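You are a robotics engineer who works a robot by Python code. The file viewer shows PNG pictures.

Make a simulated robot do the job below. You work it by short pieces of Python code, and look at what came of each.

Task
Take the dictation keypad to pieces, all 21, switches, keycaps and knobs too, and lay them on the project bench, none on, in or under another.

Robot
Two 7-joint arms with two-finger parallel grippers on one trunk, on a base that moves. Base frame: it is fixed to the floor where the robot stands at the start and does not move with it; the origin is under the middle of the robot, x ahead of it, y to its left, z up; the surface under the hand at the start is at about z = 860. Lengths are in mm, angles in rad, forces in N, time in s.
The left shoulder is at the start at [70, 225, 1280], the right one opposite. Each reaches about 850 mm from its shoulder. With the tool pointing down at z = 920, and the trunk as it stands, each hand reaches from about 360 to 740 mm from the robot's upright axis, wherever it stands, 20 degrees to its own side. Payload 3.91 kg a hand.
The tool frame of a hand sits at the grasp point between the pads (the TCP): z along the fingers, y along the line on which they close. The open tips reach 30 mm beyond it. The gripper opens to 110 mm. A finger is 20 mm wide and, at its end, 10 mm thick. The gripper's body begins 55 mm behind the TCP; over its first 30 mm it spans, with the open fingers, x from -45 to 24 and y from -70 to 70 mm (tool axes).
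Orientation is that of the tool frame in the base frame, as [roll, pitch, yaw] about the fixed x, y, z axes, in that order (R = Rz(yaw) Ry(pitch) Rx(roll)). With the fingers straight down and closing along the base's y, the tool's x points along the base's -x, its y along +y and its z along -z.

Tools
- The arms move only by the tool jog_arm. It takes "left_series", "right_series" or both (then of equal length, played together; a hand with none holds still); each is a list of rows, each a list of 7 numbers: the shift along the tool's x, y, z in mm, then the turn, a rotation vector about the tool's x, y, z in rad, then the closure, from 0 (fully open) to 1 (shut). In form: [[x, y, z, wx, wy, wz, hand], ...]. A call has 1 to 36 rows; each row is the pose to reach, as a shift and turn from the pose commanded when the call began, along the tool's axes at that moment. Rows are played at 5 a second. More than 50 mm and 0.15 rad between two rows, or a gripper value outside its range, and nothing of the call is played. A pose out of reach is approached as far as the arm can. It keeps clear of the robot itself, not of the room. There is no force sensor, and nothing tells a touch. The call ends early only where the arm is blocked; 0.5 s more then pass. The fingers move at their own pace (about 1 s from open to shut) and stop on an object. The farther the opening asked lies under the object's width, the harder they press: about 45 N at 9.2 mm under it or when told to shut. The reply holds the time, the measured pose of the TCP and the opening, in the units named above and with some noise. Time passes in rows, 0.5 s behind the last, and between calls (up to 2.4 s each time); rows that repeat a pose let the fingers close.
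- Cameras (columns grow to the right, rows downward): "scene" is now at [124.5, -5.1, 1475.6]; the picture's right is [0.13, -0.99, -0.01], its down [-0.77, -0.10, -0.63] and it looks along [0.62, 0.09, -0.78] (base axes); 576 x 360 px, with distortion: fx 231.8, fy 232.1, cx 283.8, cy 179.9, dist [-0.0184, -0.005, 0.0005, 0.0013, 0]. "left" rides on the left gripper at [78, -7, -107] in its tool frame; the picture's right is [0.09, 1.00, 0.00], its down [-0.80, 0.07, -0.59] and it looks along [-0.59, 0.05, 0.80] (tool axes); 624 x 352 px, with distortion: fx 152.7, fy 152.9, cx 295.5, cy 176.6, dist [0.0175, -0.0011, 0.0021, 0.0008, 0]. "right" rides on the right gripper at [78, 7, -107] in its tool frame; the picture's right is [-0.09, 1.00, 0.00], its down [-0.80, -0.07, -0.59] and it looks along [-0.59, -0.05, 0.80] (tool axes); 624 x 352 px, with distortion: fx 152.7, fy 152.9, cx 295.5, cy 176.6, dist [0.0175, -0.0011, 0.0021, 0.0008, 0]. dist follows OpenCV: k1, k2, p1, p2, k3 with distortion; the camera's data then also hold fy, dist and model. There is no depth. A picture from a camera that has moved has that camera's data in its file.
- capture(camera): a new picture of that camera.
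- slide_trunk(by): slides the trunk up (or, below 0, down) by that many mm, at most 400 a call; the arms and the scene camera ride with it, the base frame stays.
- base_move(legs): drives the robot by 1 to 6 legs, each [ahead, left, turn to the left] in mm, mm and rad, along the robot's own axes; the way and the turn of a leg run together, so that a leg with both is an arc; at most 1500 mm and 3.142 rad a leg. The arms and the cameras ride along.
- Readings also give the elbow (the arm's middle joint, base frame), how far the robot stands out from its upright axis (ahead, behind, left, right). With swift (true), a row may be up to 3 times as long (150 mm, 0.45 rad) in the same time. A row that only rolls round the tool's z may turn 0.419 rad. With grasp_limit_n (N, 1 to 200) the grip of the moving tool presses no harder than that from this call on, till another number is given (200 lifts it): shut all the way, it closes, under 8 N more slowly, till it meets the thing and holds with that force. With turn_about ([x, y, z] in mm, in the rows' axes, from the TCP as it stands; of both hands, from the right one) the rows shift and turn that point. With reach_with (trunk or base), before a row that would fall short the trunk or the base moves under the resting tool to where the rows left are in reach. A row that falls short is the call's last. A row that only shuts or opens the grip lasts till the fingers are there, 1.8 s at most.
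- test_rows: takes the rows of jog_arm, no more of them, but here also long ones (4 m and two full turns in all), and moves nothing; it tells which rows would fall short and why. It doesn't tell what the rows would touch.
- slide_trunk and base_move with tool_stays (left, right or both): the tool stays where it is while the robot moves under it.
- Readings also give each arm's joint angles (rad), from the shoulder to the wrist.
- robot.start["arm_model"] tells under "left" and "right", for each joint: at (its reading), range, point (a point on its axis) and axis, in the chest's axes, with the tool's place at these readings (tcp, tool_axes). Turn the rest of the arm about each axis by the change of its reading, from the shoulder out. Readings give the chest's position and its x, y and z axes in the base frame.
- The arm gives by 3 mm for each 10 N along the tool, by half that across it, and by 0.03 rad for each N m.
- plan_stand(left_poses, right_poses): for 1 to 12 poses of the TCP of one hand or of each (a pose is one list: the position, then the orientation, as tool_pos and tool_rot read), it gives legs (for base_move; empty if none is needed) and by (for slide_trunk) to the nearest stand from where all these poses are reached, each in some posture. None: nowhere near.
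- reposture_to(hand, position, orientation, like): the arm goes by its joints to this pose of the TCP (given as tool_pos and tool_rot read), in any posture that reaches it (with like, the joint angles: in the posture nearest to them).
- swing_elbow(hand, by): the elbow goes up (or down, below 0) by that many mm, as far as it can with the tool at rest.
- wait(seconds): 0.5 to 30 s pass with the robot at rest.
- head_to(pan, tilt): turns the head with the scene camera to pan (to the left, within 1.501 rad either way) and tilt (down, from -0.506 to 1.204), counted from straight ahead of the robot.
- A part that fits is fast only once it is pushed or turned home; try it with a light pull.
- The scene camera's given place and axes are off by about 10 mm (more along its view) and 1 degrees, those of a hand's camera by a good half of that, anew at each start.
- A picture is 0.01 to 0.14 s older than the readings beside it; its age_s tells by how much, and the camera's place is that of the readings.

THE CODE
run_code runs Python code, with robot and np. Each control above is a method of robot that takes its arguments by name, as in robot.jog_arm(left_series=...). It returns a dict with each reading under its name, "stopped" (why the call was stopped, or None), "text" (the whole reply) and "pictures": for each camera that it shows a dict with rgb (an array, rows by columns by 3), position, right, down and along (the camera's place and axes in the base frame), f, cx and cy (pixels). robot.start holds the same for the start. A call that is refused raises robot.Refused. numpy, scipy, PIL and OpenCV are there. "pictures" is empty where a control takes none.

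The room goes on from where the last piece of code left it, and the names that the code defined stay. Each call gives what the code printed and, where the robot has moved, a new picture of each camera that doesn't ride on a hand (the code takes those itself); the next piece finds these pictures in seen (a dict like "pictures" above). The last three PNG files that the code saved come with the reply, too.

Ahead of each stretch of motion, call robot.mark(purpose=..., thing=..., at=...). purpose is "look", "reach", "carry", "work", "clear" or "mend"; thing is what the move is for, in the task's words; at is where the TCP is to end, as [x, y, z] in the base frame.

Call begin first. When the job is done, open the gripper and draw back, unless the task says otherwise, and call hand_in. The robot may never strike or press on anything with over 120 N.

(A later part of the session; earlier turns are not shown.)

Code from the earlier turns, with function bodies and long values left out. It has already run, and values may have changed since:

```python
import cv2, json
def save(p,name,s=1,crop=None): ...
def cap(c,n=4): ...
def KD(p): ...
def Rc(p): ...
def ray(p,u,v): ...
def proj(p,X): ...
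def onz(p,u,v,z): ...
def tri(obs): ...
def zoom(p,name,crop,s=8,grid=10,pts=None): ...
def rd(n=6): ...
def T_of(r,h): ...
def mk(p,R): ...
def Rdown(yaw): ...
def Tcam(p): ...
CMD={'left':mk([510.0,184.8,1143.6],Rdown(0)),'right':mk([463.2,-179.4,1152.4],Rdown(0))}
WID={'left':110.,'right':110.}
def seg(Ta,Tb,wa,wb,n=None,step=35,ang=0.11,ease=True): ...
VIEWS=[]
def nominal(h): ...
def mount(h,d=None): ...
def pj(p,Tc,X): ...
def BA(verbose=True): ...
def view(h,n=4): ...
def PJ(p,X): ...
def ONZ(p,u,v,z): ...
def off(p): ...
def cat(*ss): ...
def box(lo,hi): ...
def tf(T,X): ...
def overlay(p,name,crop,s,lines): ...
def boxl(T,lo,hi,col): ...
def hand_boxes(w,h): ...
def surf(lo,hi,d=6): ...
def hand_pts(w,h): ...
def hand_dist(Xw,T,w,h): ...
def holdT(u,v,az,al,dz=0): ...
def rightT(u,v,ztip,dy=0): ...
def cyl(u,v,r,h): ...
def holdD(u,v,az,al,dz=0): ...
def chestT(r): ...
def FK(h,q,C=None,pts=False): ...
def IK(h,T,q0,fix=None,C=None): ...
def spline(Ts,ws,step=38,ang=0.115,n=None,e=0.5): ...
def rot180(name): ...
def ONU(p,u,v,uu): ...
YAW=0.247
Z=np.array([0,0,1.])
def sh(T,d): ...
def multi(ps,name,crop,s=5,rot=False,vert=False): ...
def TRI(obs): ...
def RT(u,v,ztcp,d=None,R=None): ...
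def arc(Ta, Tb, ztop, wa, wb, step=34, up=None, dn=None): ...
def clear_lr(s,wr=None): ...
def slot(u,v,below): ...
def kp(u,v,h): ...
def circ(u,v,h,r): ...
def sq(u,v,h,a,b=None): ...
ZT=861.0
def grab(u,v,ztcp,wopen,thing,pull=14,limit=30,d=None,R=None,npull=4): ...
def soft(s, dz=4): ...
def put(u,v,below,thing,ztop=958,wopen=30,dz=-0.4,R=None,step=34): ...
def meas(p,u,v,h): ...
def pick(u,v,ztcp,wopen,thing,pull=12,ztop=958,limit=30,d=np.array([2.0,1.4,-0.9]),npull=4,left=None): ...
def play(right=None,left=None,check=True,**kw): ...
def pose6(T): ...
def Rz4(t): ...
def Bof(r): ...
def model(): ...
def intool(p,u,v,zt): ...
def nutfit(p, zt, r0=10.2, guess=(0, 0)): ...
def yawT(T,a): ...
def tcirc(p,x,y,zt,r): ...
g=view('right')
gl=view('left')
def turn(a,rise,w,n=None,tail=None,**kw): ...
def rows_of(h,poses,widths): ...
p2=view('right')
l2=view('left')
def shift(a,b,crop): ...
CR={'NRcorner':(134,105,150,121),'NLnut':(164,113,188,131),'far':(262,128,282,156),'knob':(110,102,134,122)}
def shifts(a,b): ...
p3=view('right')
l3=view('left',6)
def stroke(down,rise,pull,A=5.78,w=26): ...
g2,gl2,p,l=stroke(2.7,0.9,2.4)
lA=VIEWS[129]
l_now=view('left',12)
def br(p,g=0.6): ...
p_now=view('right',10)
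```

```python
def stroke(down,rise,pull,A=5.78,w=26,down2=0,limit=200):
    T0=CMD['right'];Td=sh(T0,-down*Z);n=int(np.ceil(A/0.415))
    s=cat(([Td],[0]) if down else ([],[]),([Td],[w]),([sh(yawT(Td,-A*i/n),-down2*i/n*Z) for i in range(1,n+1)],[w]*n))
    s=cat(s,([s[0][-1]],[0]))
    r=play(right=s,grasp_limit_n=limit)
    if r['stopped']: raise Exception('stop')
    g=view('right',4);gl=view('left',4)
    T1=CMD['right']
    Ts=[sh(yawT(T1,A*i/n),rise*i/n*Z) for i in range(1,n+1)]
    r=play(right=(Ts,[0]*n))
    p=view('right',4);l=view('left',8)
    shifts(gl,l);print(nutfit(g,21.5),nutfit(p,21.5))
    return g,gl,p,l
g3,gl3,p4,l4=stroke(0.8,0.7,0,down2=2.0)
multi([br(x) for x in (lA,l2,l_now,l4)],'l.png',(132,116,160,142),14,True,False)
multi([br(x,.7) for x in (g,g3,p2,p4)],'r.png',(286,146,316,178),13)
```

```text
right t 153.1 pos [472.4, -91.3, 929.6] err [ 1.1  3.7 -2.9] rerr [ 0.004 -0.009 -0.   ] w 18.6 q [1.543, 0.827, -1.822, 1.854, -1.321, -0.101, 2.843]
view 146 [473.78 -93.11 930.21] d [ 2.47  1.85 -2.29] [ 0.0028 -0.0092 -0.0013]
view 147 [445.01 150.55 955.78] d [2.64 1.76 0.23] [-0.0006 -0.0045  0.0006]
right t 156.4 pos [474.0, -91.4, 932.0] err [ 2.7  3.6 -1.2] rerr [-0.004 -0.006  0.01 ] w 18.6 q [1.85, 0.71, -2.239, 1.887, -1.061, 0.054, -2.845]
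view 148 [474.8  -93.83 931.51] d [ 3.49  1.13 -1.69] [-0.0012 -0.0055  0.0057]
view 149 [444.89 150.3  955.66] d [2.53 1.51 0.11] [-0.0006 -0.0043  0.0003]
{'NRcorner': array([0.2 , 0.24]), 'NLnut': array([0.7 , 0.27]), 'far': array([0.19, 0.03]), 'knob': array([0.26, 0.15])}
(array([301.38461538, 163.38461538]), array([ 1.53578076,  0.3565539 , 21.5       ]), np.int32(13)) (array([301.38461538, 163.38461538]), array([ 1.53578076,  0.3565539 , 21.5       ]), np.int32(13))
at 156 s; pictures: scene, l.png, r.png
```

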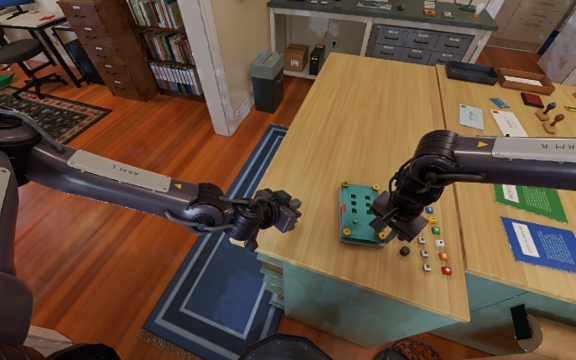

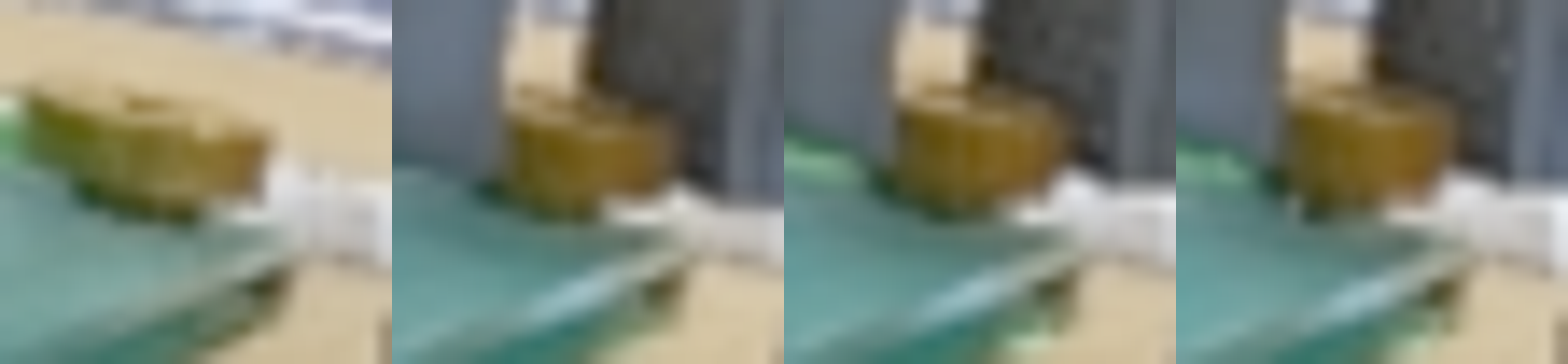

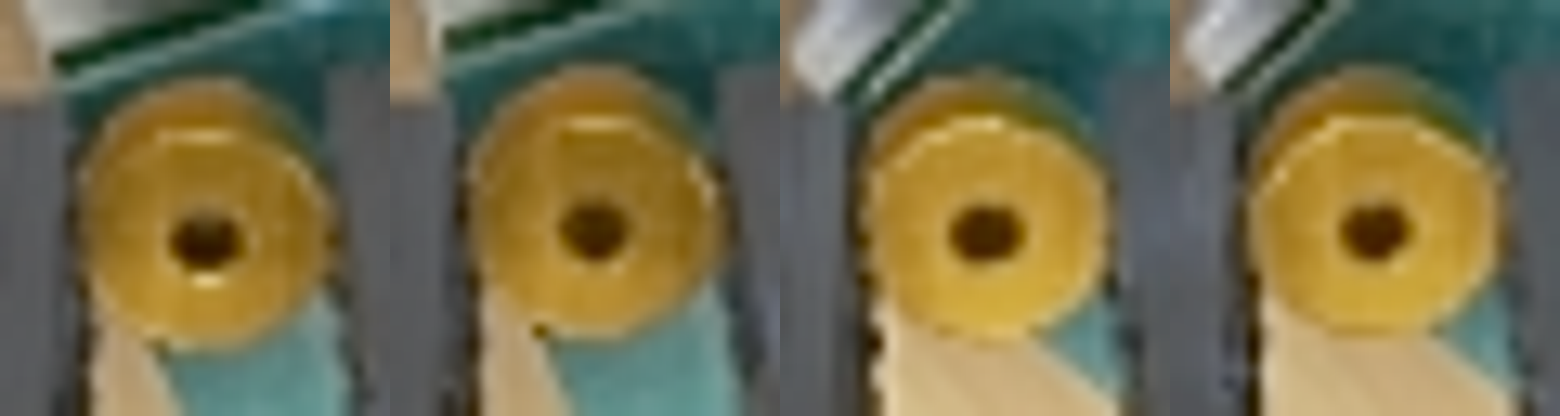

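```python
r=play(right=seg(CMD['right'],sh(CMD['right'],4*Z),0,0,n=2))
p5=view('right');l5=view('left',8)
shifts(l4,l5);print(nutfit(p5,21.5))
multi([br(x) for x in (l2,l4,l5)],'l.png',(128,104,164,146),12,True,False)
```

```text
right t 157.2 pos [473.8, -91.6, 931.9] err [ 2.5  3.4 -5.3] rerr [-0.001 -0.001  0.007] w 18.6 q [1.854, 0.71, -2.238, 1.888, -1.068, 0.061, -2.841]
view 150 [474.54 -92.64 932.77] d [ 3.23  2.31 -4.43] [-0.0028 -0.0008  0.0066]
view 151 [445.11 150.54 955.75] d [2.74 1.75 0.2 ] [-0.0005 -0.0043  0.0006]
{'NRcorner': array([-0.48,  0.8 ]), 'NLnut': array([-0.36,  0.72]), 'far': array([-0.07, -0.06]), 'knob': array([-0.41, -0.08])}
(array([301.38461538, 163.38461538]), array([ 1.53578076,  0.3565539 , 21.5       ]), np.int32(13))
at 157 s; pictures: scene, l.png
```

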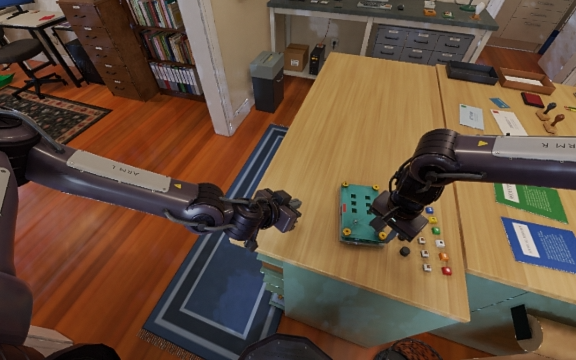

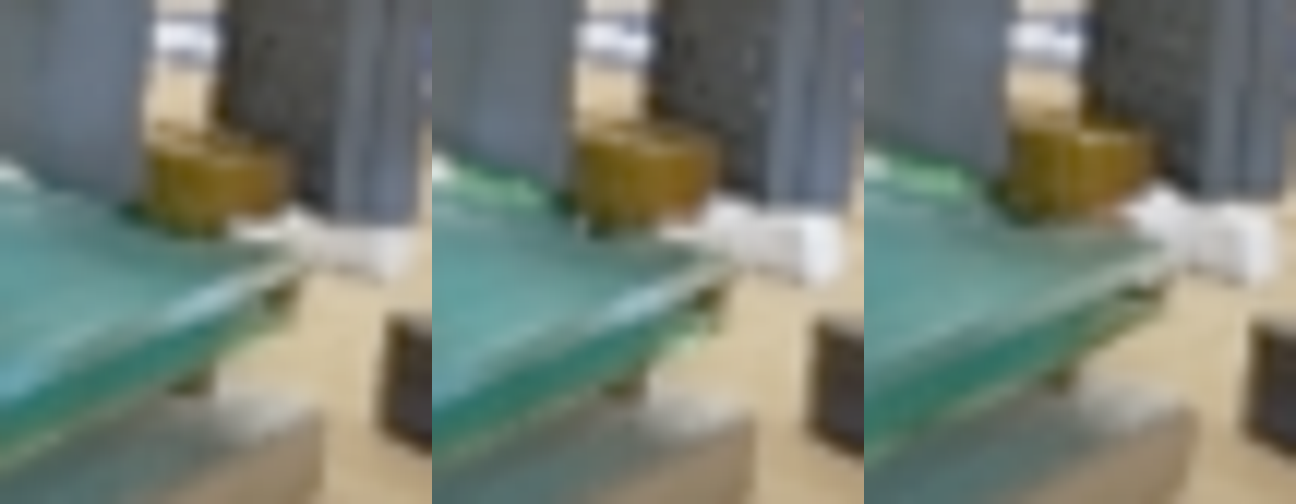

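```python
def stroke(down,rise,pull,A=5.78,w=26,down2=0,limit=200,corr=None):
    T0=CMD['right'];Td=sh(T0,-down*Z);n=int(np.ceil(A/0.415));c=np.zeros(3) if corr is None else np.array(corr,float)
    s=cat(([Td],[0]) if down else ([],[]),([Td],[w]),([sh(yawT(Td,-A*i/n),(c-down2*Z)*i/n) for i in range(1,n+1)],[w]*n))
    s=cat(s,([s[0][-1]],[0]))
    r=play(right=s,grasp_limit_n=limit)
    if r['stopped']: raise Exception('stop')
    g=view('right',3);gl=view('left',4)
    T1=CMD['right']
    Ts=[sh(yawT(T1,A*i/n),rise*i/n*Z) for i in range(1,n+1)]
    if pull: Ts+=[sh(Ts[-1],pull/2*Z),sh(Ts[-1],pull*Z)]
    r=play(right=(Ts,[0]*len(Ts)))
    if r['stopped']: raise Exception('stop')
    p=view('right',3);l=view('left',8)
    shifts(gl,l);print(nutfit(g,21.5),nutfit(p,21.5))
    return g,gl,p,l
g4,gl4,p6,l6=stroke(3.0,0.9,3.3,down2=0.3)
multi([br(x) for x in (l2,l5,l6)],'l.png',(128,104,164,146),12,True,False)
multi([br(x,.7) for x in (g,g4,p2,p6)],'r.png',(286,140,316,178),11)
```

```text
right t 162.1 pos [473.8, -91.9, 931.6] err [ 2.5  3.1 -2.3] rerr [ 0.004 -0.011  0.005] w 18.3 q [1.525, 0.829, -1.803, 1.85, -1.33, -0.11, 2.829]
view 152 [474.78 -92.59 931.25] d [ 3.47  2.37 -2.65] [ 0.0032 -0.0098  0.0071]
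view 153 [445.   150.52 955.78] d [2.64 1.74 0.23] [-0.0006 -0.0045  0.0005]
right t 165.6 pos [474.1, -91.7, 933.4] err [ 2.8  3.3 -4.7] rerr [ 0.003 -0.     0.006] w 18.2 q [1.85, 0.719, -2.225, 1.89, -1.077, 0.059, -2.848]
view 154 [474.99 -92.9  932.93] d [ 3.68  2.05 -5.17] [ 0.0027 -0.0006  0.0059]
view 155 [445.39 150.19 955.59] d [3.02 1.41 0.04] [-0.0005 -0.0038  0.0002]
{'NRcorner': array([-0.22,  0.91]), 'NLnut': array([0.18, 1.03]), 'far': array([0.1 , 0.12]), 'knob': array([-0.16,  0.15])}
(array([301.5, 162.2]), array([ 2.84580142,  0.57304745, 21.5       ]), np.int32(10)) (array([301.33333333, 162.5       ]), array([ 2.52905644,  0.38614503, 21.5       ]), np.int32(12))
at 166 s; pictures: scene, l.png, r.png
```

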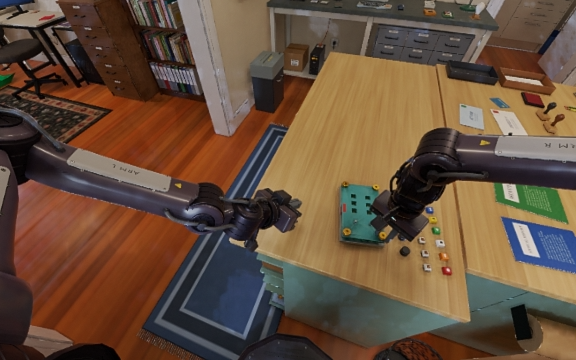

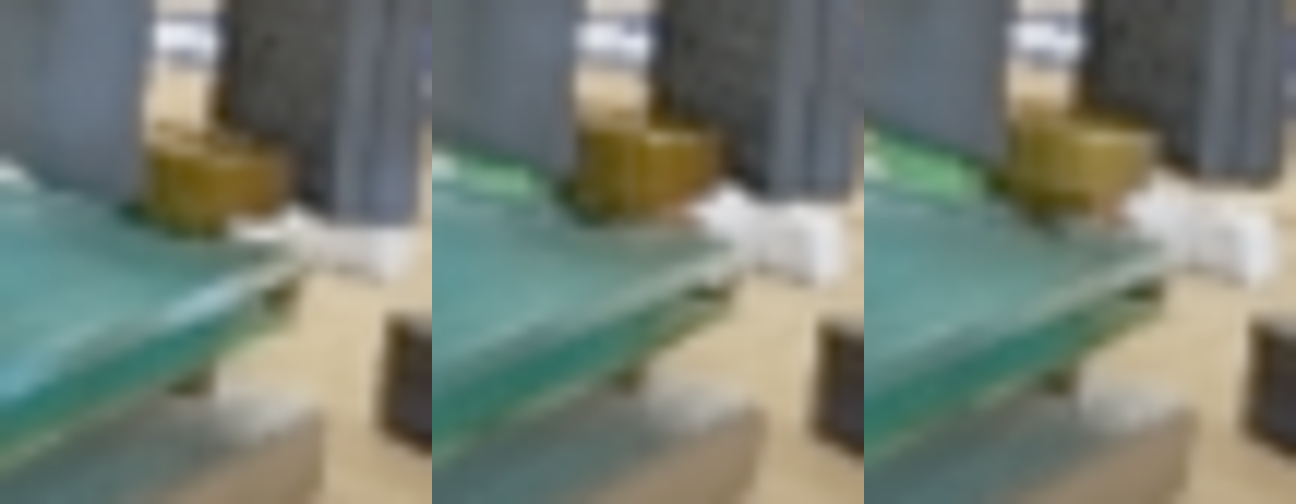

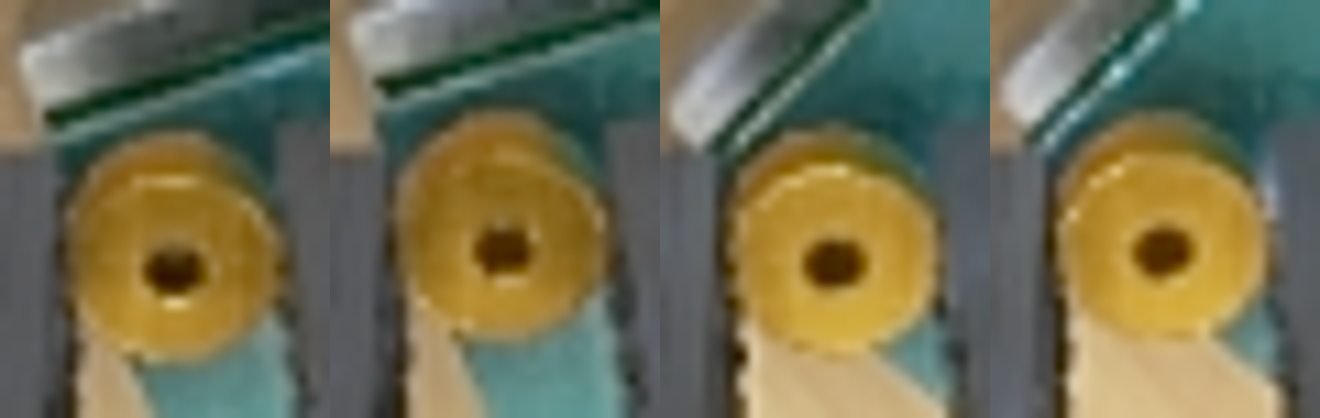

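```python
def lifted(a,b,key): 
    return shift(a,b,CR[key])[1]-shift(a,b,CR['knob'])[1]
NST=4;d2=2.2
for k in range(3):
    gk,glk,pk,lk=stroke(2.8,0.7,3.2,down2=d2);NST+=1
    x=lifted(glk,lk,'NRcorner');bore=nutfit(pk,21.5)[0][1];print('stroke',NST,'lift',x,'bore',bore)
    d2=float(np.clip(0.5+(163.7-bore)*1.0,-1,2))
    if x<0.35: break
multi([br(x) for x in (l2,l6,lk)],'l.png',(128,104,164,146),12,True,False)
multi([br(x,.7) for x in (g,gk,p2,pk)],'r.png',(286,140,316,178),11)
```

```text
right t 170.3 pos [472.2, -91.5, 929.5] err [ 0.9  3.5 -3.6] rerr [ 0.002 -0.009  0.001] w 17.6 q [1.511, 0.829, -1.791, 1.847, -1.337, -0.117, 2.831]
view 156 [472.51 -92.19 931.02] d [ 1.2   2.76 -2.08] [ 0.0009 -0.0093  0.0026]
view 157 [444.91 150.74 955.68] d [2.54 1.95 0.13] [-0.0008 -0.0044  0.0006]
right t 173.8 pos [473.5, -90.5, 935.8] err [ 2.2  4.5 -1.2] rerr [ 0.005 -0.005  0.009] w 17.6 q [1.888, 0.707, -2.264, 1.901, -1.047, 0.077, -2.833]
view 158 [473.26 -92.69 935.16] d [ 1.95  2.27 -1.84] [ 0.0054 -0.0043  0.0077]
view 159 [444.46 151.1  954.54] d [ 2.1   2.31 -1.01] [-0.0001 -0.0051 -0.0006]
{'NRcorner': array([0.39, 0.24]), 'NLnut': array([0.36, 0.14]), 'far': array([ 0.17, -0.17]), 'knob': array([0.3, 0. ])}
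(array([301.57142857, 163.85714286]), array([ 0.98601927,  0.49500899, 21.5       ]), np.int32(7)) (array([301.5       , 163.71428571]), array([ 1.15396852,  0.43862338, 21.5       ]), np.int32(14))
stroke 5 lift 0.24 bore 163.71428571428572
at 174 s; pictures: scene, l.png, r.png
```

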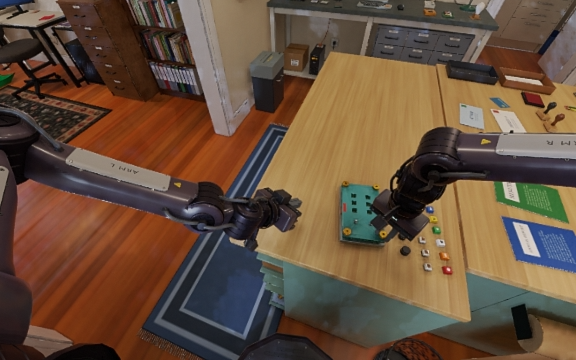

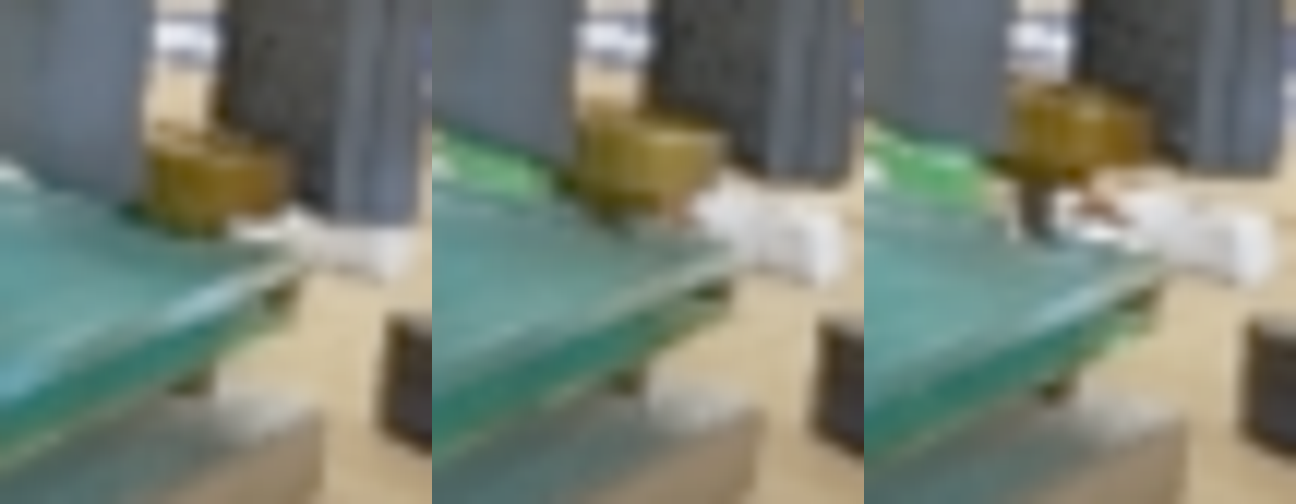

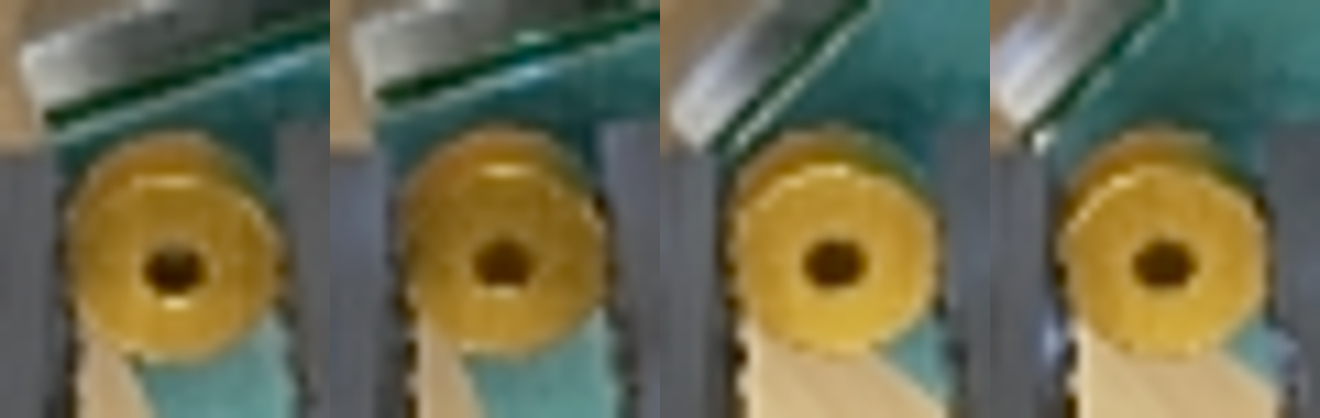

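```python
def yaw_of(T): return np.arctan2(-T[1,0],-T[0,0])
def arcturn(Ta,Tb,ztop,wa,wb,dyaw,lead=1,trail=1,step=30):
    n=max(len(arc(Ta,mk(Tb[:3,3],Ta[:3,:3]),ztop,wa,wb,step=step)[0]),int(np.ceil(abs(dyaw)/0.40))+lead+trail)
    st=step
    while True:
        s=arc(Ta,mk(Tb[:3,3],Ta[:3,:3]),ztop,wa,wb,step=st)
        if len(s[0])>=n: break
        st*=0.95
    n=len(s[0]);f=np.clip((np.arange(1,n+1)-lead)/(n-lead-trail),0,1)
    return [yawT(T,dyaw*x) for T,x in zip(s[0],f)],s[1]
def wrap(a): return (a+np.pi)%(2*np.pi)-np.pi
DN=np.array([2.2,2.5,-2.4])
T0=CMD['right'];Tu=sh(T0,9*Z)
robot.mark(purpose='work',thing='thumb nut',at=Tu[:3,3].tolist())
r=play(right=seg(T0,Tu,0,0,n=2));l=view('left');print(lifted(glk,l,'NRcorner'))
multi([br(x) for x in (lk,l)],'l.png',(128,104,164,156),10,True,False)
assert abs(lifted(glk,l,'NRcorner'))<0.5
def putnut(u,v,below=34,flip=True):
    Tp=RT(u,v,ZT+below,DN);T0=CMD['right']
    dy=-((yaw_of(T0)-YAW-np.pi)%(2*np.pi))
    s=soft(arcturn(T0,Tp,962,0,0,dy))
    print('dy',dy,len(s[0]),clear_lr(s))
    robot.mark(purpose='carry',thing='thumb nut',at=Tp[:3,3].tolist())
    r=play(right=s)
    a=view('right',2);al=view('left',2)
    robot.mark(purpose='clear',thing='thumb nut',at=sh(Tp,40*Z)[:3,3].tolist())
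    r=play(right=([CMD['right']],[27]))
    b=view('right',2);bl=view('left',2)
    multi([a,b],'a.png',(260,120,345,200),6);print(nutfit(a,21.5),nutfit(b,21.5))
    return a,al,b,bl
a,al,b,bl=putnut(-15,-115)
```

```text
right t 174.6 pos [472.9, -92.0, 944.9] err [ 1.6  3.  -1.1] rerr [ 0.003 -0.004  0.005] w 17.6 q [1.908, 0.717, -2.257, 1.915, -1.066, 0.089, -2.829]
view 160 [444.66 151.1  954.42] d [ 2.3   2.31 -1.13] [-0.0001 -0.0049 -0.0006]
0.22
dy -2.4084073464102063 10 131
Traceback (most recent call last):
  File "code54", line 32, in <module>
    a,al,b,bl=putnut(-15,-115)
              ~~~~~~^^^^^^^^^^
  File "code54", line 25, in putnut
    r=play(right=s)
  File "code31", line 8, in play
    return _play(right=right,left=left,**kw)
  File "code5", line 33, in play
    r=robot.jog_arm(**a,**kw); LAST=r
Refused: row 2 steps farther than a row can; nothing moved
at 175 s; pictures: scene, l.png
```

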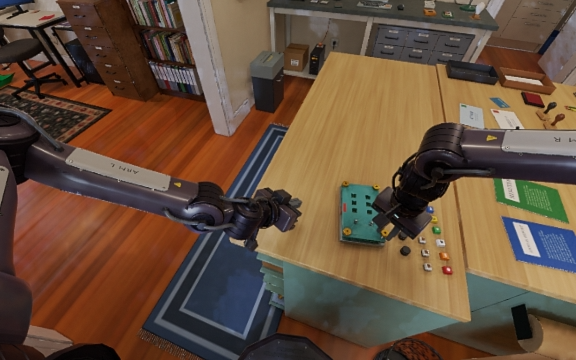

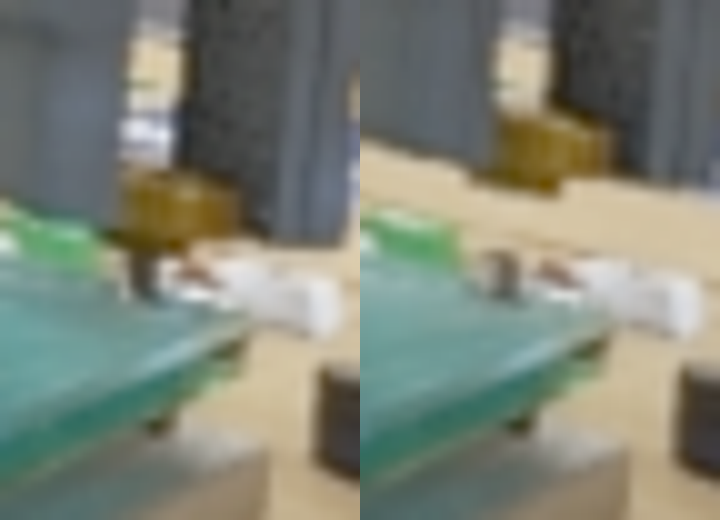

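```python
def arcturn(Ta,Tb,ztop,wa,wb,dyaw,lead=0,trail=1,step=30):
    n=max(len(arc(Ta,mk(Tb[:3,3],Ta[:3,:3]),ztop,wa,wb,step=step)[0]),int(np.ceil(abs(dyaw)/0.147))+lead+trail)
    st=step
    while True:
        s=arc(Ta,mk(Tb[:3,3],Ta[:3,:3]),ztop,wa,wb,step=st)
        if len(s[0])>=n: break
        st*=0.97
    n=len(s[0]);f=np.clip((np.arange(1,n+1)-lead)/(n-lead-trail),0,1)
    return [yawT(T,dyaw*x) for T,x in zip(s[0],f)],s[1]
def putnut(u,v,below=34):
    Tp=RT(u,v,ZT+below,DN);T0=CMD['right']
    dy=-((yaw_of(T0)-YAW-np.pi)%(2*np.pi))
    s=soft(arcturn(T0,Tp,max(955,T0[2,3]),0,0,dy,trail=3))
    print('dy',dy,len(s[0]),clear_lr(s),[round(T[2,3]) for T in s[0]])
    robot.mark(purpose='carry',thing='thumb nut',at=Tp[:3,3].tolist())
    r=play(right=s)
    a=view('right',2);al=view('left',2)
    robot.mark(purpose='clear',thing='thumb nut',at=sh(Tp,40*Z)[:3,3].tolist())
    r=play(right=([CMD['right']],[27]))
    b=view('right',2);bl=view('left',2)
    multi([a,b],'a.png',(260,120,345,200),6);print(nutfit(a,21.5),nutfit(b,21.5))
    return a,al,b,bl
a,al,b,bl=putnut(-15,-115)
```

```text
dy -2.4084073464102063 20 123 [949, 952, 954, 956, 957, 957, 957, 957, 957, 957, 954, 949, 942, 934, 926, 917, 910, 904, 900, 897]
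right t 179.0 pos [556.9, -141.1, 897.1] err [ 2.2  3.9 -0.3] rerr [ 0.002 -0.007  0.004] w 17.6 q [1.607, 0.784, -2.044, 1.522, -1.133, 0.037, -0.81]
view 161 [ 556.73 -142.95  896.3 ] d [ 2.05  2.03 -1.1 ] [ 0.0033 -0.0072  0.0046]
view 162 [444.66 150.99 954.42] d [ 2.3   2.2  -1.13] [-0.     -0.0049 -0.0006]
right t 179.7 pos [557.2, -140.6, 897.5] err [2.5 4.4 0.1] rerr [ 0.005 -0.008  0.004] w 26.3 q [1.607, 0.784, -2.044, 1.522, -1.131, 0.038, -0.81]
view 163 [ 557.03 -142.58  896.71] d [ 2.35  2.4  -0.69] [ 0.005  -0.0081  0.0047]
view 164 [444.77 151.12 954.43] d [ 2.41  2.33 -1.12] [-0.0001 -0.005  -0.0004]
Traceback (most recent call last):
  File "code55", line 24, in <module>
    a,al,b,bl=putnut(-15,-115)
              ~~~~~~^^^^^^^^^^
  File "code55", line 22, in putnut
    multi([a,b],'a.png',(260,120,345,200),6);print(nutfit(a,21.5),nutfit(b,21.5))
                                                   ~~~~~~^^^^^^^^
  File "code44", line 14, in nutfit
    k=min(range(1,n),key=lambda i:np.hypot(*(cen[i]-R))+(100 if st[i,4]<6 else 0))
ValueError: min() iterable argument is empty
at 180 s; pictures: scene, a.png
```

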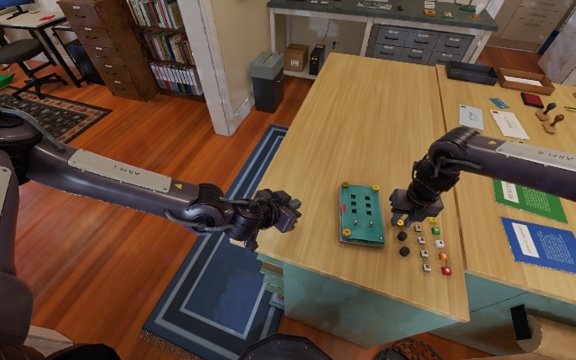

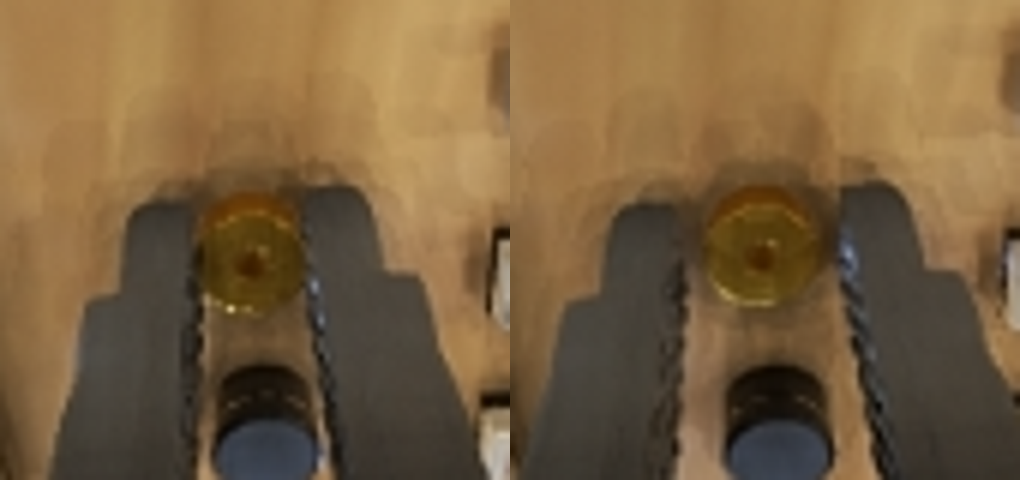

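```python
def nutfit(p,zt,guess=(0,0),R=7):
    uv=pj(p,mount(p['hand']),np.array([*guess,zt],float))[0]
    im=cv2.GaussianBlur(p['rgb'].astype(np.float32),(0,0),0.7).sum(2);x,y=int(round(uv[0])),int(round(uv[1]))
    w=im[y-R+2:y+R-1,x-R+2:x+R-1];j,i=np.unravel_index(w.argmin(),w.shape);x+=i-R+2;y+=j-R+2
    w=p['rgb'].astype(float).sum(2)[y-4:y+5,x-4:x+5];m=np.clip((np.percentile(w,65)+w.min())/2+8-w,0,None)
    yy,xx=np.mgrid[-4:5,-4:5];m=np.minimum(m,20)*(np.hypot(xx,yy)<=4);c=np.array([x+(m*xx).sum()/m.sum(),y+(m*yy).sum()/m.sum()])
    return c.round(2),intool(p,*c,zt).round(2)
print([nutfit(x,21.5) for x in (g,p2,pk,a,b)])
def gonut(u,v,dy,zh=943,d=np.array([2.0,2.5,-1.2])):
    T0=CMD['right'];Tu=sh(T0,28*Z);Th=RT(u,v,zh,d)
    s=cat(([sh(T0,11*Z),Tu],[27,27]),arcturn(Tu,Th,955,27,32,dy,trail=0))
    print(len(s[0]),clear_lr(s),[round(T[2,3]) for T in s[0]])
    robot.mark(purpose='reach',thing='thumb nut',at=RT(u,v,928)[:3,3].tolist())
    r=play(right=s);print([x for x in r['text'].split('\n') if 'right joints allow' in x])
    p=view('right');l=view('left')
    z=(p['Tt'][2,3]+r['right_tool_pos'][2])/2;zt=z-905.8
    c,X=nutfit(p,zt);print(z,c,X)
    overlay(p,'r.png',(255,115,355,200),10,[(tcirc(p,0,0,zt,9.7),'magenta'),(tcirc(p,X[0],X[1],zt,9.7),'cyan')])
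    return p,l,z,X
p,l,zh,X=gonut(81,-45.6,-3.6)
```

```text
[(array([301.4 , 164.42]), array([ 0.37,  0.28, 21.5 ])), (array([301.5, 163.5]), array([ 1.39,  0.46, 21.5 ])), (array([301.41, 163.54]), array([ 1.36,  0.37, 21.5 ])), (array([303.66, 165.34]), array([-0.9 ,  2.39, 21.5 ])), (array([300.23, 162.58]), array([ 2.55, -0.69, 21.5 ]))]
27 179 [908, 925, 928, 932, 936, 941, 946, 949, 952, 954, 956, 957, 957, 957, 957, 957, 957, 957, 957, 956, 955, 954, 953, 951, 949, 946, 944]
right t 185.5 pos [632.8, -51.5, 943.0] err [ 1.8  2.7 -1.2] rerr [ 0.003 -0.007  0.001] w 31.3 q [1.588, 0.415, -1.913, 1.026, -1.293, 0.176, 2.686]
["right joints allow a turn about the tool's z of: [0.349, -5.934]"]
view 165 [633.62 -52.49 942.77] d [ 2.63  1.72 -1.43] [ 0.0039 -0.0088 -0.0023]
view 166 [444.76 150.99 954.38] d [ 2.39  2.2  -1.17] [ 0.0002 -0.0047 -0.0006]
942.8863112968575 [300.62 156.52] [ 0.72 -0.01 37.09]
at 185 s; pictures: scene, r.png
```

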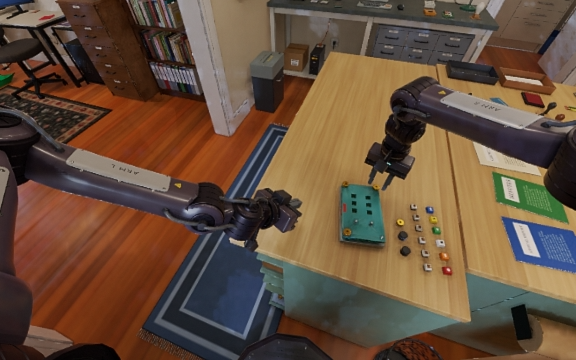

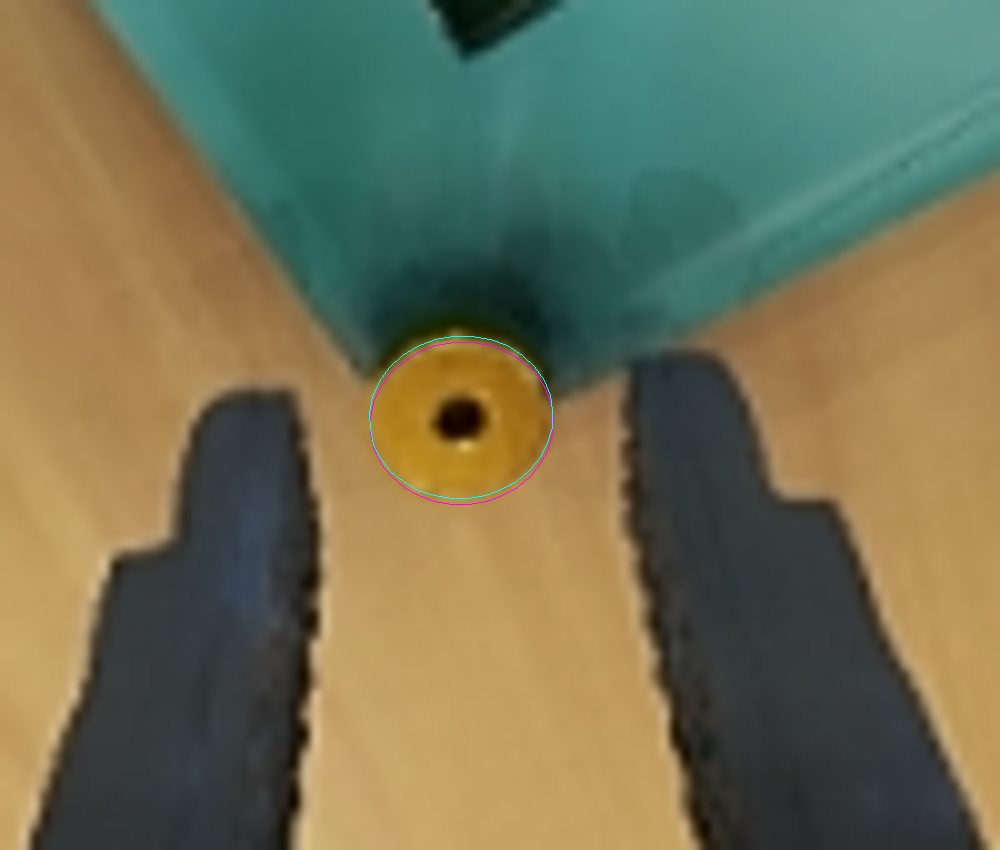

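```python
A=5.82
def first(X,zh,extra,zg=927.2):
    T0=CMD['right'];Tn=yawT(sh(T0,T0[:3,:3]@[X[0]-0.4,X[1]-0.3,0]+(zg-zh)*Z),-extra)
    s=cat(seg(T0,Tn,WID['right'],28,n=3),([Tn],[0]))
    r=play(right=s,grasp_limit_n=200)
    if r['stopped']: raise Exception('stop')
    g=view('right',3);gl=view('left',4);print(nutfit(g,21.5))
    robot.mark(purpose='work',thing='thumb nut',at=sh(Tn,3*Z)[:3,3].tolist())
    r=turn(A,0.65,0,n=15)
    if r['stopped']: raise Exception('stop')
    p=view('right',3);l=view('left',4);print(nutfit(p,21.5));shifts(gl,l)
    return g,gl,p,l
def stroke(down=0,rise=0.65,w=26,down2=0):
    T0=CMD['right'];Td=sh(T0,-down*Z);n=15
    s=cat(([Td],[0]) if down else ([],[]),([Td],[w]),([sh(yawT(Td,-A*i/n),-down2*Z*i/n) for i in range(1,n+1)],[w]*n))
    s=cat(s,([s[0][-1]],[0]))
    r=play(right=s)
    if r['stopped']: raise Exception('stop')
    g=view('right',3);gl=view('left',4)
    c,X=nutfit(g,21.5);print(c,X);assert abs(X[0])<4 and r['right_width']>16
    r=turn(A,rise,0,n=15)
    if r['stopped']: raise Exception('stop')
    p=view('right',3);l=view('left',6);print(nutfit(p,21.5));shifts(gl,l)
    return g,gl,p,l
def tug(p,l,crop,h=3.5):
    r=play(right=seg(CMD['right'],sh(CMD['right'],h*Z),0,0,n=2))
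    p1=view('right',4);l1=view('left',8);shifts(l,l1)
    print('plate in hand camera',shift(p,p1,(270,120,335,146)),shift(p,p1,(335,120,380,160)))
    multi([br(x) for x in (l,l1)],'l.png',crop,12,True,False)
    multi([p,p1],'r.png',(255,110,365,200),6)
    return p1,l1
g,gl,p,l=first(X,zh,0.19)
for k in range(2): gk,glk,p,l=stroke()
p1,l1=tug(p,l,(220,132,262,172))
```

```text
right t 186.9 pos [631.9, -49.9, 927.5] err [ 1.3  4.5 -1. ] rerr [-0.004 -0.007  0.005] w 18.7 q [1.543, 0.408, -1.88, 0.995, -1.293, 0.136, 2.852]
view 167 [631.3  -53.51 926.68] d [ 0.68  0.94 -1.83] [-0.0022 -0.0072  0.0026]
view 168 [444.67 151.11 954.41] d [ 2.3   2.32 -1.14] [-0.     -0.0049 -0.0005]
(array([301.44, 164.92]), array([-0.2 ,  0.27, 21.5 ]))
right t 190.5 pos [632.1, -52.1, 928.6] err [ 1.5  2.3 -0.6] rerr [ 0.004 -0.006  0.004] w 17.6 q [1.733, 0.332, -2.302, 1.103, -1.019, 0.422, -2.749]
view 169 [632.21 -52.59 927.53] d [ 1.6   1.86 -1.63] [ 0.0021 -0.0057  0.0058]
view 170 [444.97 150.91 954.39] d [ 2.6   2.12 -1.16] [ 0.     -0.0047 -0.0005]
(array([301.34, 164.41]), array([ 0.39,  0.23, 21.5 ]))
{'NRcorner': array([ 0.14, -0.16]), 'NLnut': array([-0.08, -0.  ]), 'far': array([ 0.21, -0.09]), 'knob': array([-0.13,  0.01])}
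right t 195.6 pos [631.6, -52.0, 928.6] err [ 1.   2.4 -0.6] rerr [ 0.002 -0.007  0.002] w 18.9 q [1.497, 0.414, -1.789, 0.969, -1.333, 0.073, 2.813]
view 171 [632.43 -52.35 928.38] d [ 1.81  2.1  -0.78] [-0.0003 -0.0082  0.0005]
view 172 [444.66 151.1  954.4 ] d [ 2.3   2.31 -1.15] [ 0.     -0.0048 -0.0005]
[301.48 164.62] [ 0.13  0.33 21.5 ]
right t 199.0 pos [630.5, -50.8, 928.7] err [-0.1  3.6 -1.1] rerr [ 0.005 -0.008  0.003] w 18.8 q [1.738, 0.335, -2.302, 1.11, -1.018, 0.421, -2.744]
view 173 [631.18 -53.09 929.94] d [0.57 1.36 0.12] [ 0.0029 -0.007   0.0018]
view 174 [444.77 151.02 954.54] d [ 2.41  2.23 -1.01] [-0.0002 -0.0051 -0.0004]
(array([301.59, 164.72]), array([ 0.01,  0.44, 21.5 ]))
{'NRcorner': array([ 0.08, -0.42]), 'NLnut': array([ 0.03, -0.27]), 'far': array([ 0.03, -0.29]), 'knob': array([-0.02, -0.23])}
right t 204.0 pos [630.4, -50.9, 928.8] err [-0.2  3.5 -1. ] rerr [-0.001 -0.003  0.002] w 17.9 q [1.499, 0.41, -1.791, 0.965, -1.339, 0.075, 2.812]
view 175 [631.57 -52.13 929.54] d [ 0.95  2.32 -0.27] [-0.0031 -0.0033 -0.0006]
view 176 [444.77 151.11 954.29] d [ 2.4   2.32 -1.26] [-0.0001 -0.0047 -0.0005]
[301.43 165.  ] [-0.29  0.25 21.5 ]
right t 207.5 pos [632.4, -51.5, 929.2] err [ 1.8  2.9 -1.3] rerr [ 0.004 -0.006  0.009] w 17.7 q [1.74, 0.333, -2.306, 1.107, -1.018, 0.429, -2.751]
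view 177 [632.21 -52.44 929.79] d [ 1.6   2.01 -0.68] [ 0.0029 -0.0037  0.0092]
view 178 [444.67 151.12 954.54] d [ 2.31  2.33 -1.01] [-0.0001 -0.0051 -0.0004]
(array([301.58, 164.76]), array([-0.03,  0.42, 21.5 ]))
{'NRcorner': array([ 0.2 , -0.25]), 'NLnut': array([ 0.29, -0.22]), 'far': array([-0.01, -0.08]), 'knob': array([ 0.11, -0.27])}
right t 208.3 pos [631.4, -50.4, 931.1] err [ 0.8  4.  -2.9] rerr [ 0.    -0.002  0.006] w 17.7 q [1.744, 0.333, -2.304, 1.112, -1.025, 0.428, -2.745]
view 179 [631.46 -51.91 929.87] d [ 0.84  2.53 -4.1 ] [ 0.0012 -0.0009  0.0052]
view 180 [444.86 150.9  954.49] d [ 2.5   2.11 -1.06] [ 0.0001 -0.0048 -0.0006]
{'NRcorner': array([-0.18,  0.28]), 'NLnut': array([-0.07,  0.14]), 'far': array([-0.02,  0.22]), 'knob': array([-0.08,  0.11])}
plate in hand camera [-0.01  0.06] [-0.11 -0.37]
at 208 s; pictures: scene, l.png, r.png
```

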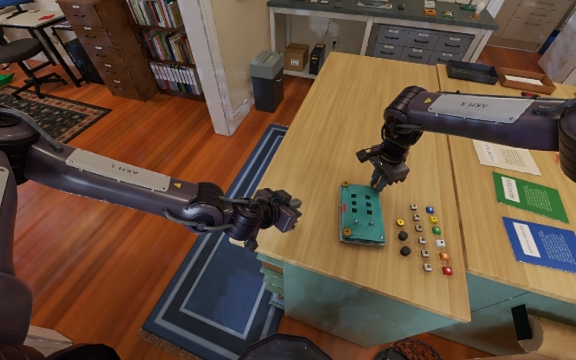

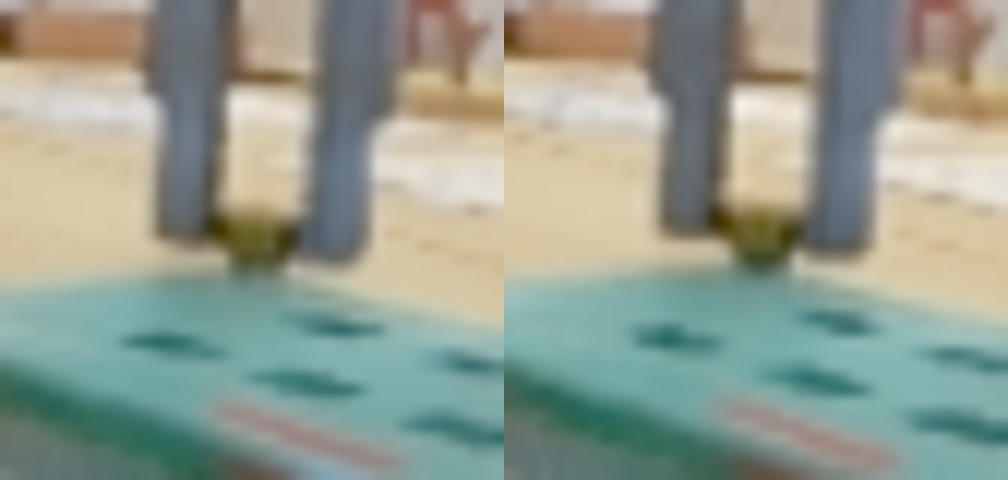

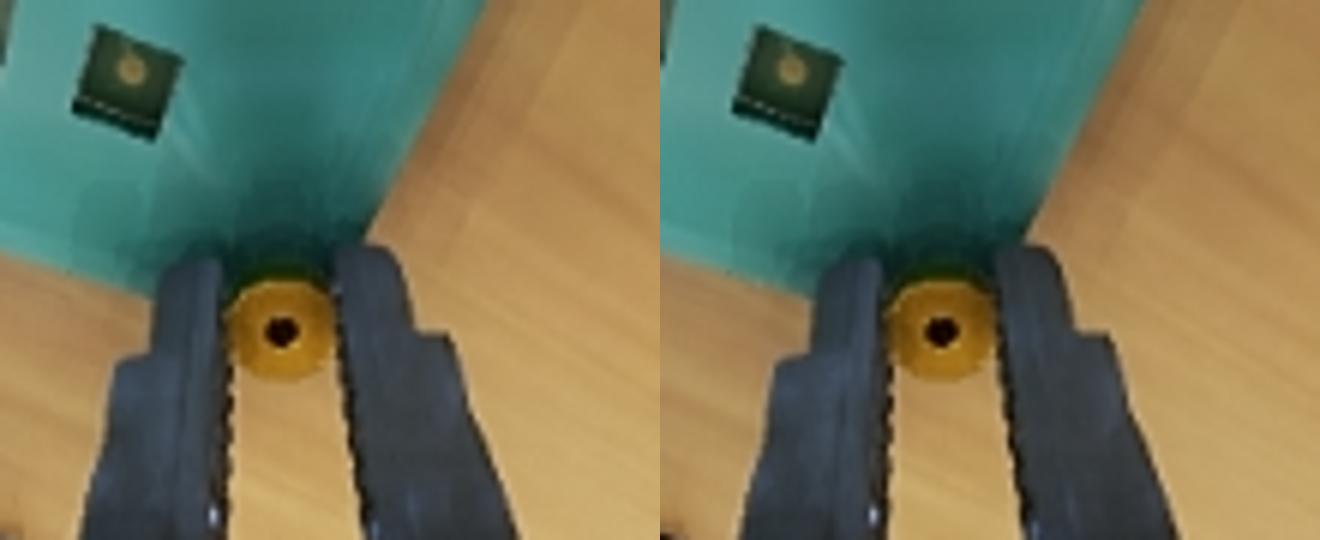

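```python
def maxturn(sign,lo=5.7,hi=6.5):
    T0=CMD['right'];best=lo
    for a in np.arange(lo,hi,0.06):
        t=robot.test_rows(right_series=rows_of('right',[yawT(T0,sign*a*i/16) for i in range(1,17)],[WID['right']]*16))['text']
        if 'every row' in t: best=a
        else: break
    return best
def stroke(down=0,rise=0.7,w=26,down2=0,margin=0.06):
    B=maxturn(-1)-margin
    T0=CMD['right'];Td=sh(T0,-down*Z);n=int(np.ceil(B/0.415))
    s=cat(([Td],[0]) if down else ([],[]),([Td],[w]),([sh(yawT(Td,-B*i/n),-down2*Z*i/n) for i in range(1,n+1)],[w]*n))
    s=cat(s,([s[0][-1]],[0]))
    r=play(right=s)
    if r['stopped']: raise Exception('stop')
    g=view('right',3);gl=view('left',4)
    c,X=nutfit(g,21.5);print(c,X);assert abs(X[0])<4 and r['right_width']>16
    F=maxturn(1)-margin;print('back',B,'fwd',F)
    r=turn(F,rise,0,n=int(np.ceil(F/0.415)))
    if r['stopped']: raise Exception('stop')
    p=view('right',3);l=view('left',6);print(nutfit(p,21.5));shifts(gl,l)
    return g,gl,p,l
print(maxturn(-1))
gk,glk,p,l=stroke(down=3.0)
p1,l1=tug(p,l,(220,132,262,172))
```

```text
6.119999999999997
right t 213.2 pos [632.2, -50.6, 929.5] err [ 1.6  3.8 -1.5] rerr [ 0.004 -0.011 -0.001] w 18.6 q [1.449, 0.426, -1.667, 0.953, -1.388, -0.017, 3.014]
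view 181 [633.11 -52.31 930.39] d [ 2.5   2.14 -0.58] [ 0.0025 -0.0105 -0.0023]
view 182 [444.77 151.21 954.3 ] d [ 2.4   2.42 -1.25] [-0.0001 -0.0048 -0.0005]
[301.52 164.38] [ 0.4  0.4 21.5]
back 6.059999999999998 fwd 6.4199999999999955
right t 216.9 pos [631.7, -50.5, 931.1] err [ 1.1  3.9 -0.6] rerr [-0.    -0.002  0.006] w 18.1 q [1.798, 0.288, -2.449, 1.141, -0.892, 0.51, -3.007]
view 183 [632.69 -52.82 931.3 ] d [ 2.08  1.62 -0.36] [ 0.0025 -0.0048  0.0045]
view 184 [444.66 151.3  954.2 ] d [ 2.3   2.51 -1.35] [-0.0001 -0.0048 -0.0006]
(array([301.55, 164.38]), array([ 0.39,  0.42, 21.5 ]))
{'NRcorner': array([0.05, 0.03]), 'NLnut': array([0.09, 0.1 ]), 'far': array([ 0.04, -0.01]), 'knob': array([0.05, 0.06])}
right t 217.4 pos [631.7, -50.4, 931.1] err [ 1.1  4.  -4.1] rerr [-0.    -0.002  0.005] w 18.1 q [1.799, 0.29, -2.447, 1.148, -0.894, 0.506, -3.004]
view 185 [632.49 -51.77 930.41] d [ 1.88  2.67 -4.76] [-0.0006 -0.0028  0.0027]
view 186 [445.54 150.94 954.93] d [ 3.17  2.15 -0.62] [-0.0008 -0.004   0.0014]
{'NRcorner': array([-0.21, -0.15]), 'NLnut': array([-0.49, -0.03]), 'far': array([-0.06,  0.1 ]), 'knob': array([-0.42,  0.01])}
plate in hand camera [-0.13 -0.03] [-0.21 -0.05]
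at 217 s; pictures: scene, l.png, r.png
```

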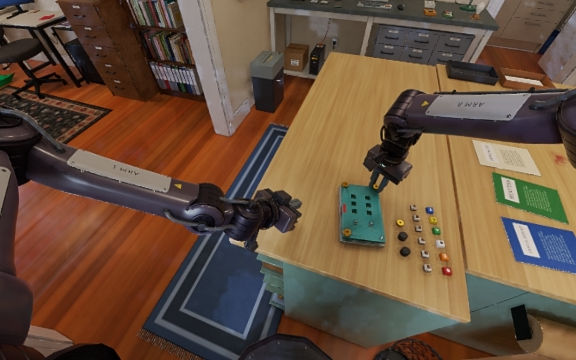

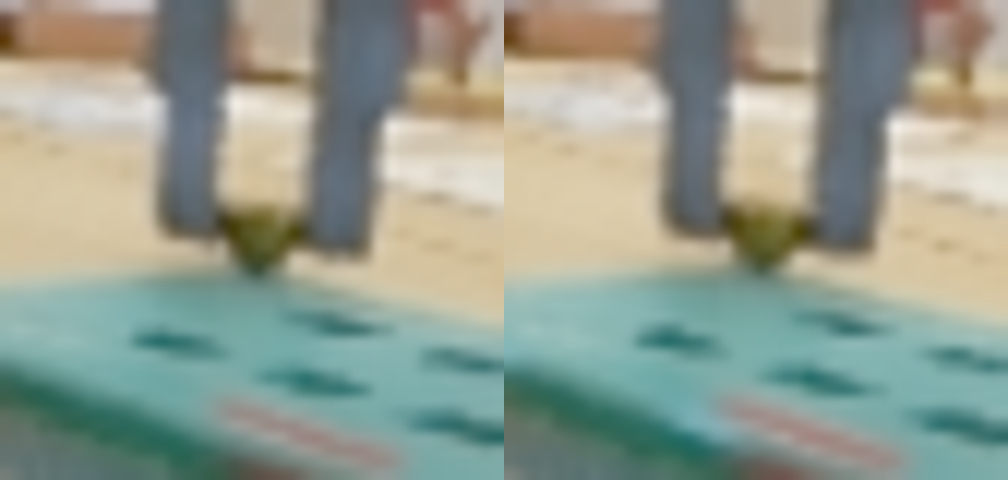

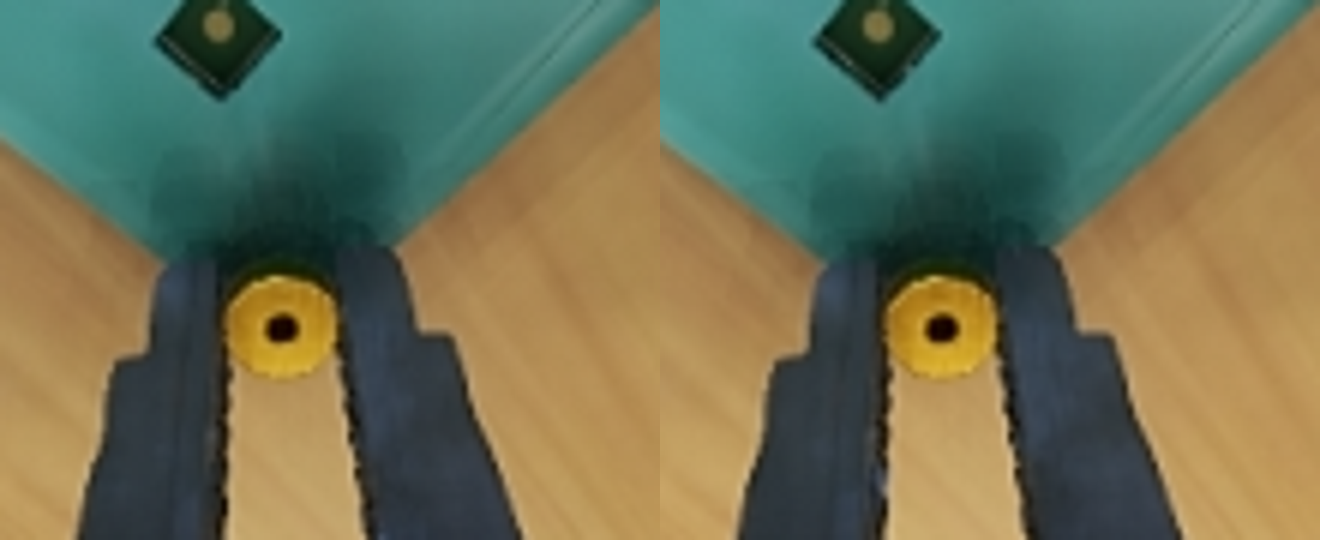

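```python
def regrip(B,down=0,w=26,down2=0):
    T0=CMD['right'];Td=sh(T0,-down*Z);n=int(np.ceil(B/0.415))
    s=cat(([Td],[0]) if down else ([],[]),([Td],[w]),([sh(yawT(Td,-B*i/n),-down2*Z*i/n) for i in range(1,n+1)],[w]*n))
    s=cat(s,([s[0][-1]],[0]))
    r=play(right=s)
    if r['stopped']: raise Exception('stop')
    g=view('right',3);c,X=nutfit(g,21.5);print(c,X);assert abs(X[0])<4 and r['right_width']>16
regrip(5.1,down=2.5,down2=0.3)
r=turn(1.6,0.3,0);p=view('right',3);l=view('left',6)
p1,l1=tug(p,l,(220,132,262,172),h=4)
```

```text
right t 221.9 pos [631.6, -50.6, 931.2] err [ 1.   3.8 -1.2] rerr [ 0.001 -0.007  0.002] w 18.4 q [1.607, 0.398, -1.986, 1.03, -1.248, 0.222, 1.82]
view 187 [631.51 -51.97 930.96] d [ 0.9   2.47 -1.4 ] [-0.0012 -0.0064  0.0017]
[301.37 164.21] [ 0.61  0.27 21.5 ]
right t 223.2 pos [631.3, -50.8, 932.7] err [0.7 3.6 0. ] rerr [ 0.002 -0.007  0.002] w 18.2 q [1.698, 0.365, -2.189, 1.086, -1.112, 0.354, 0.328]
view 188 [632.06 -51.64 931.76] d [ 1.45  2.81 -0.9 ] [ 0.0031 -0.0074  0.0015]
view 189 [444.08 151.38 955.31] d [ 1.72  2.6  -0.24] [ 0.0021 -0.0048  0.0024]
right t 224.2 pos [631.3, -50.2, 935.3] err [ 0.7  4.2 -1.4] rerr [ 0.003 -0.008 -0.004] w 18.2 q [1.705, 0.368, -2.185, 1.091, -1.117, 0.356, 0.332]
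view 190 [631.94 -49.94 935.79] d [ 1.32  4.51 -0.87] [ 0.0049 -0.0072 -0.0031]
view 191 [444.29 151.71 955.26] d [ 1.93  2.92 -0.29] [ 0.0018 -0.0051  0.0027]
{'NRcorner': array([-0.18,  0.39]), 'NLnut': array([-0.15,  0.47]), 'far': array([-0.17,  0.42]), 'knob': array([-0.16,  0.4 ])}
plate in hand camera [ 0.32 -1.63] [ 0.55 -1.61]
at 224 s; pictures: scene, l.png, r.png
```

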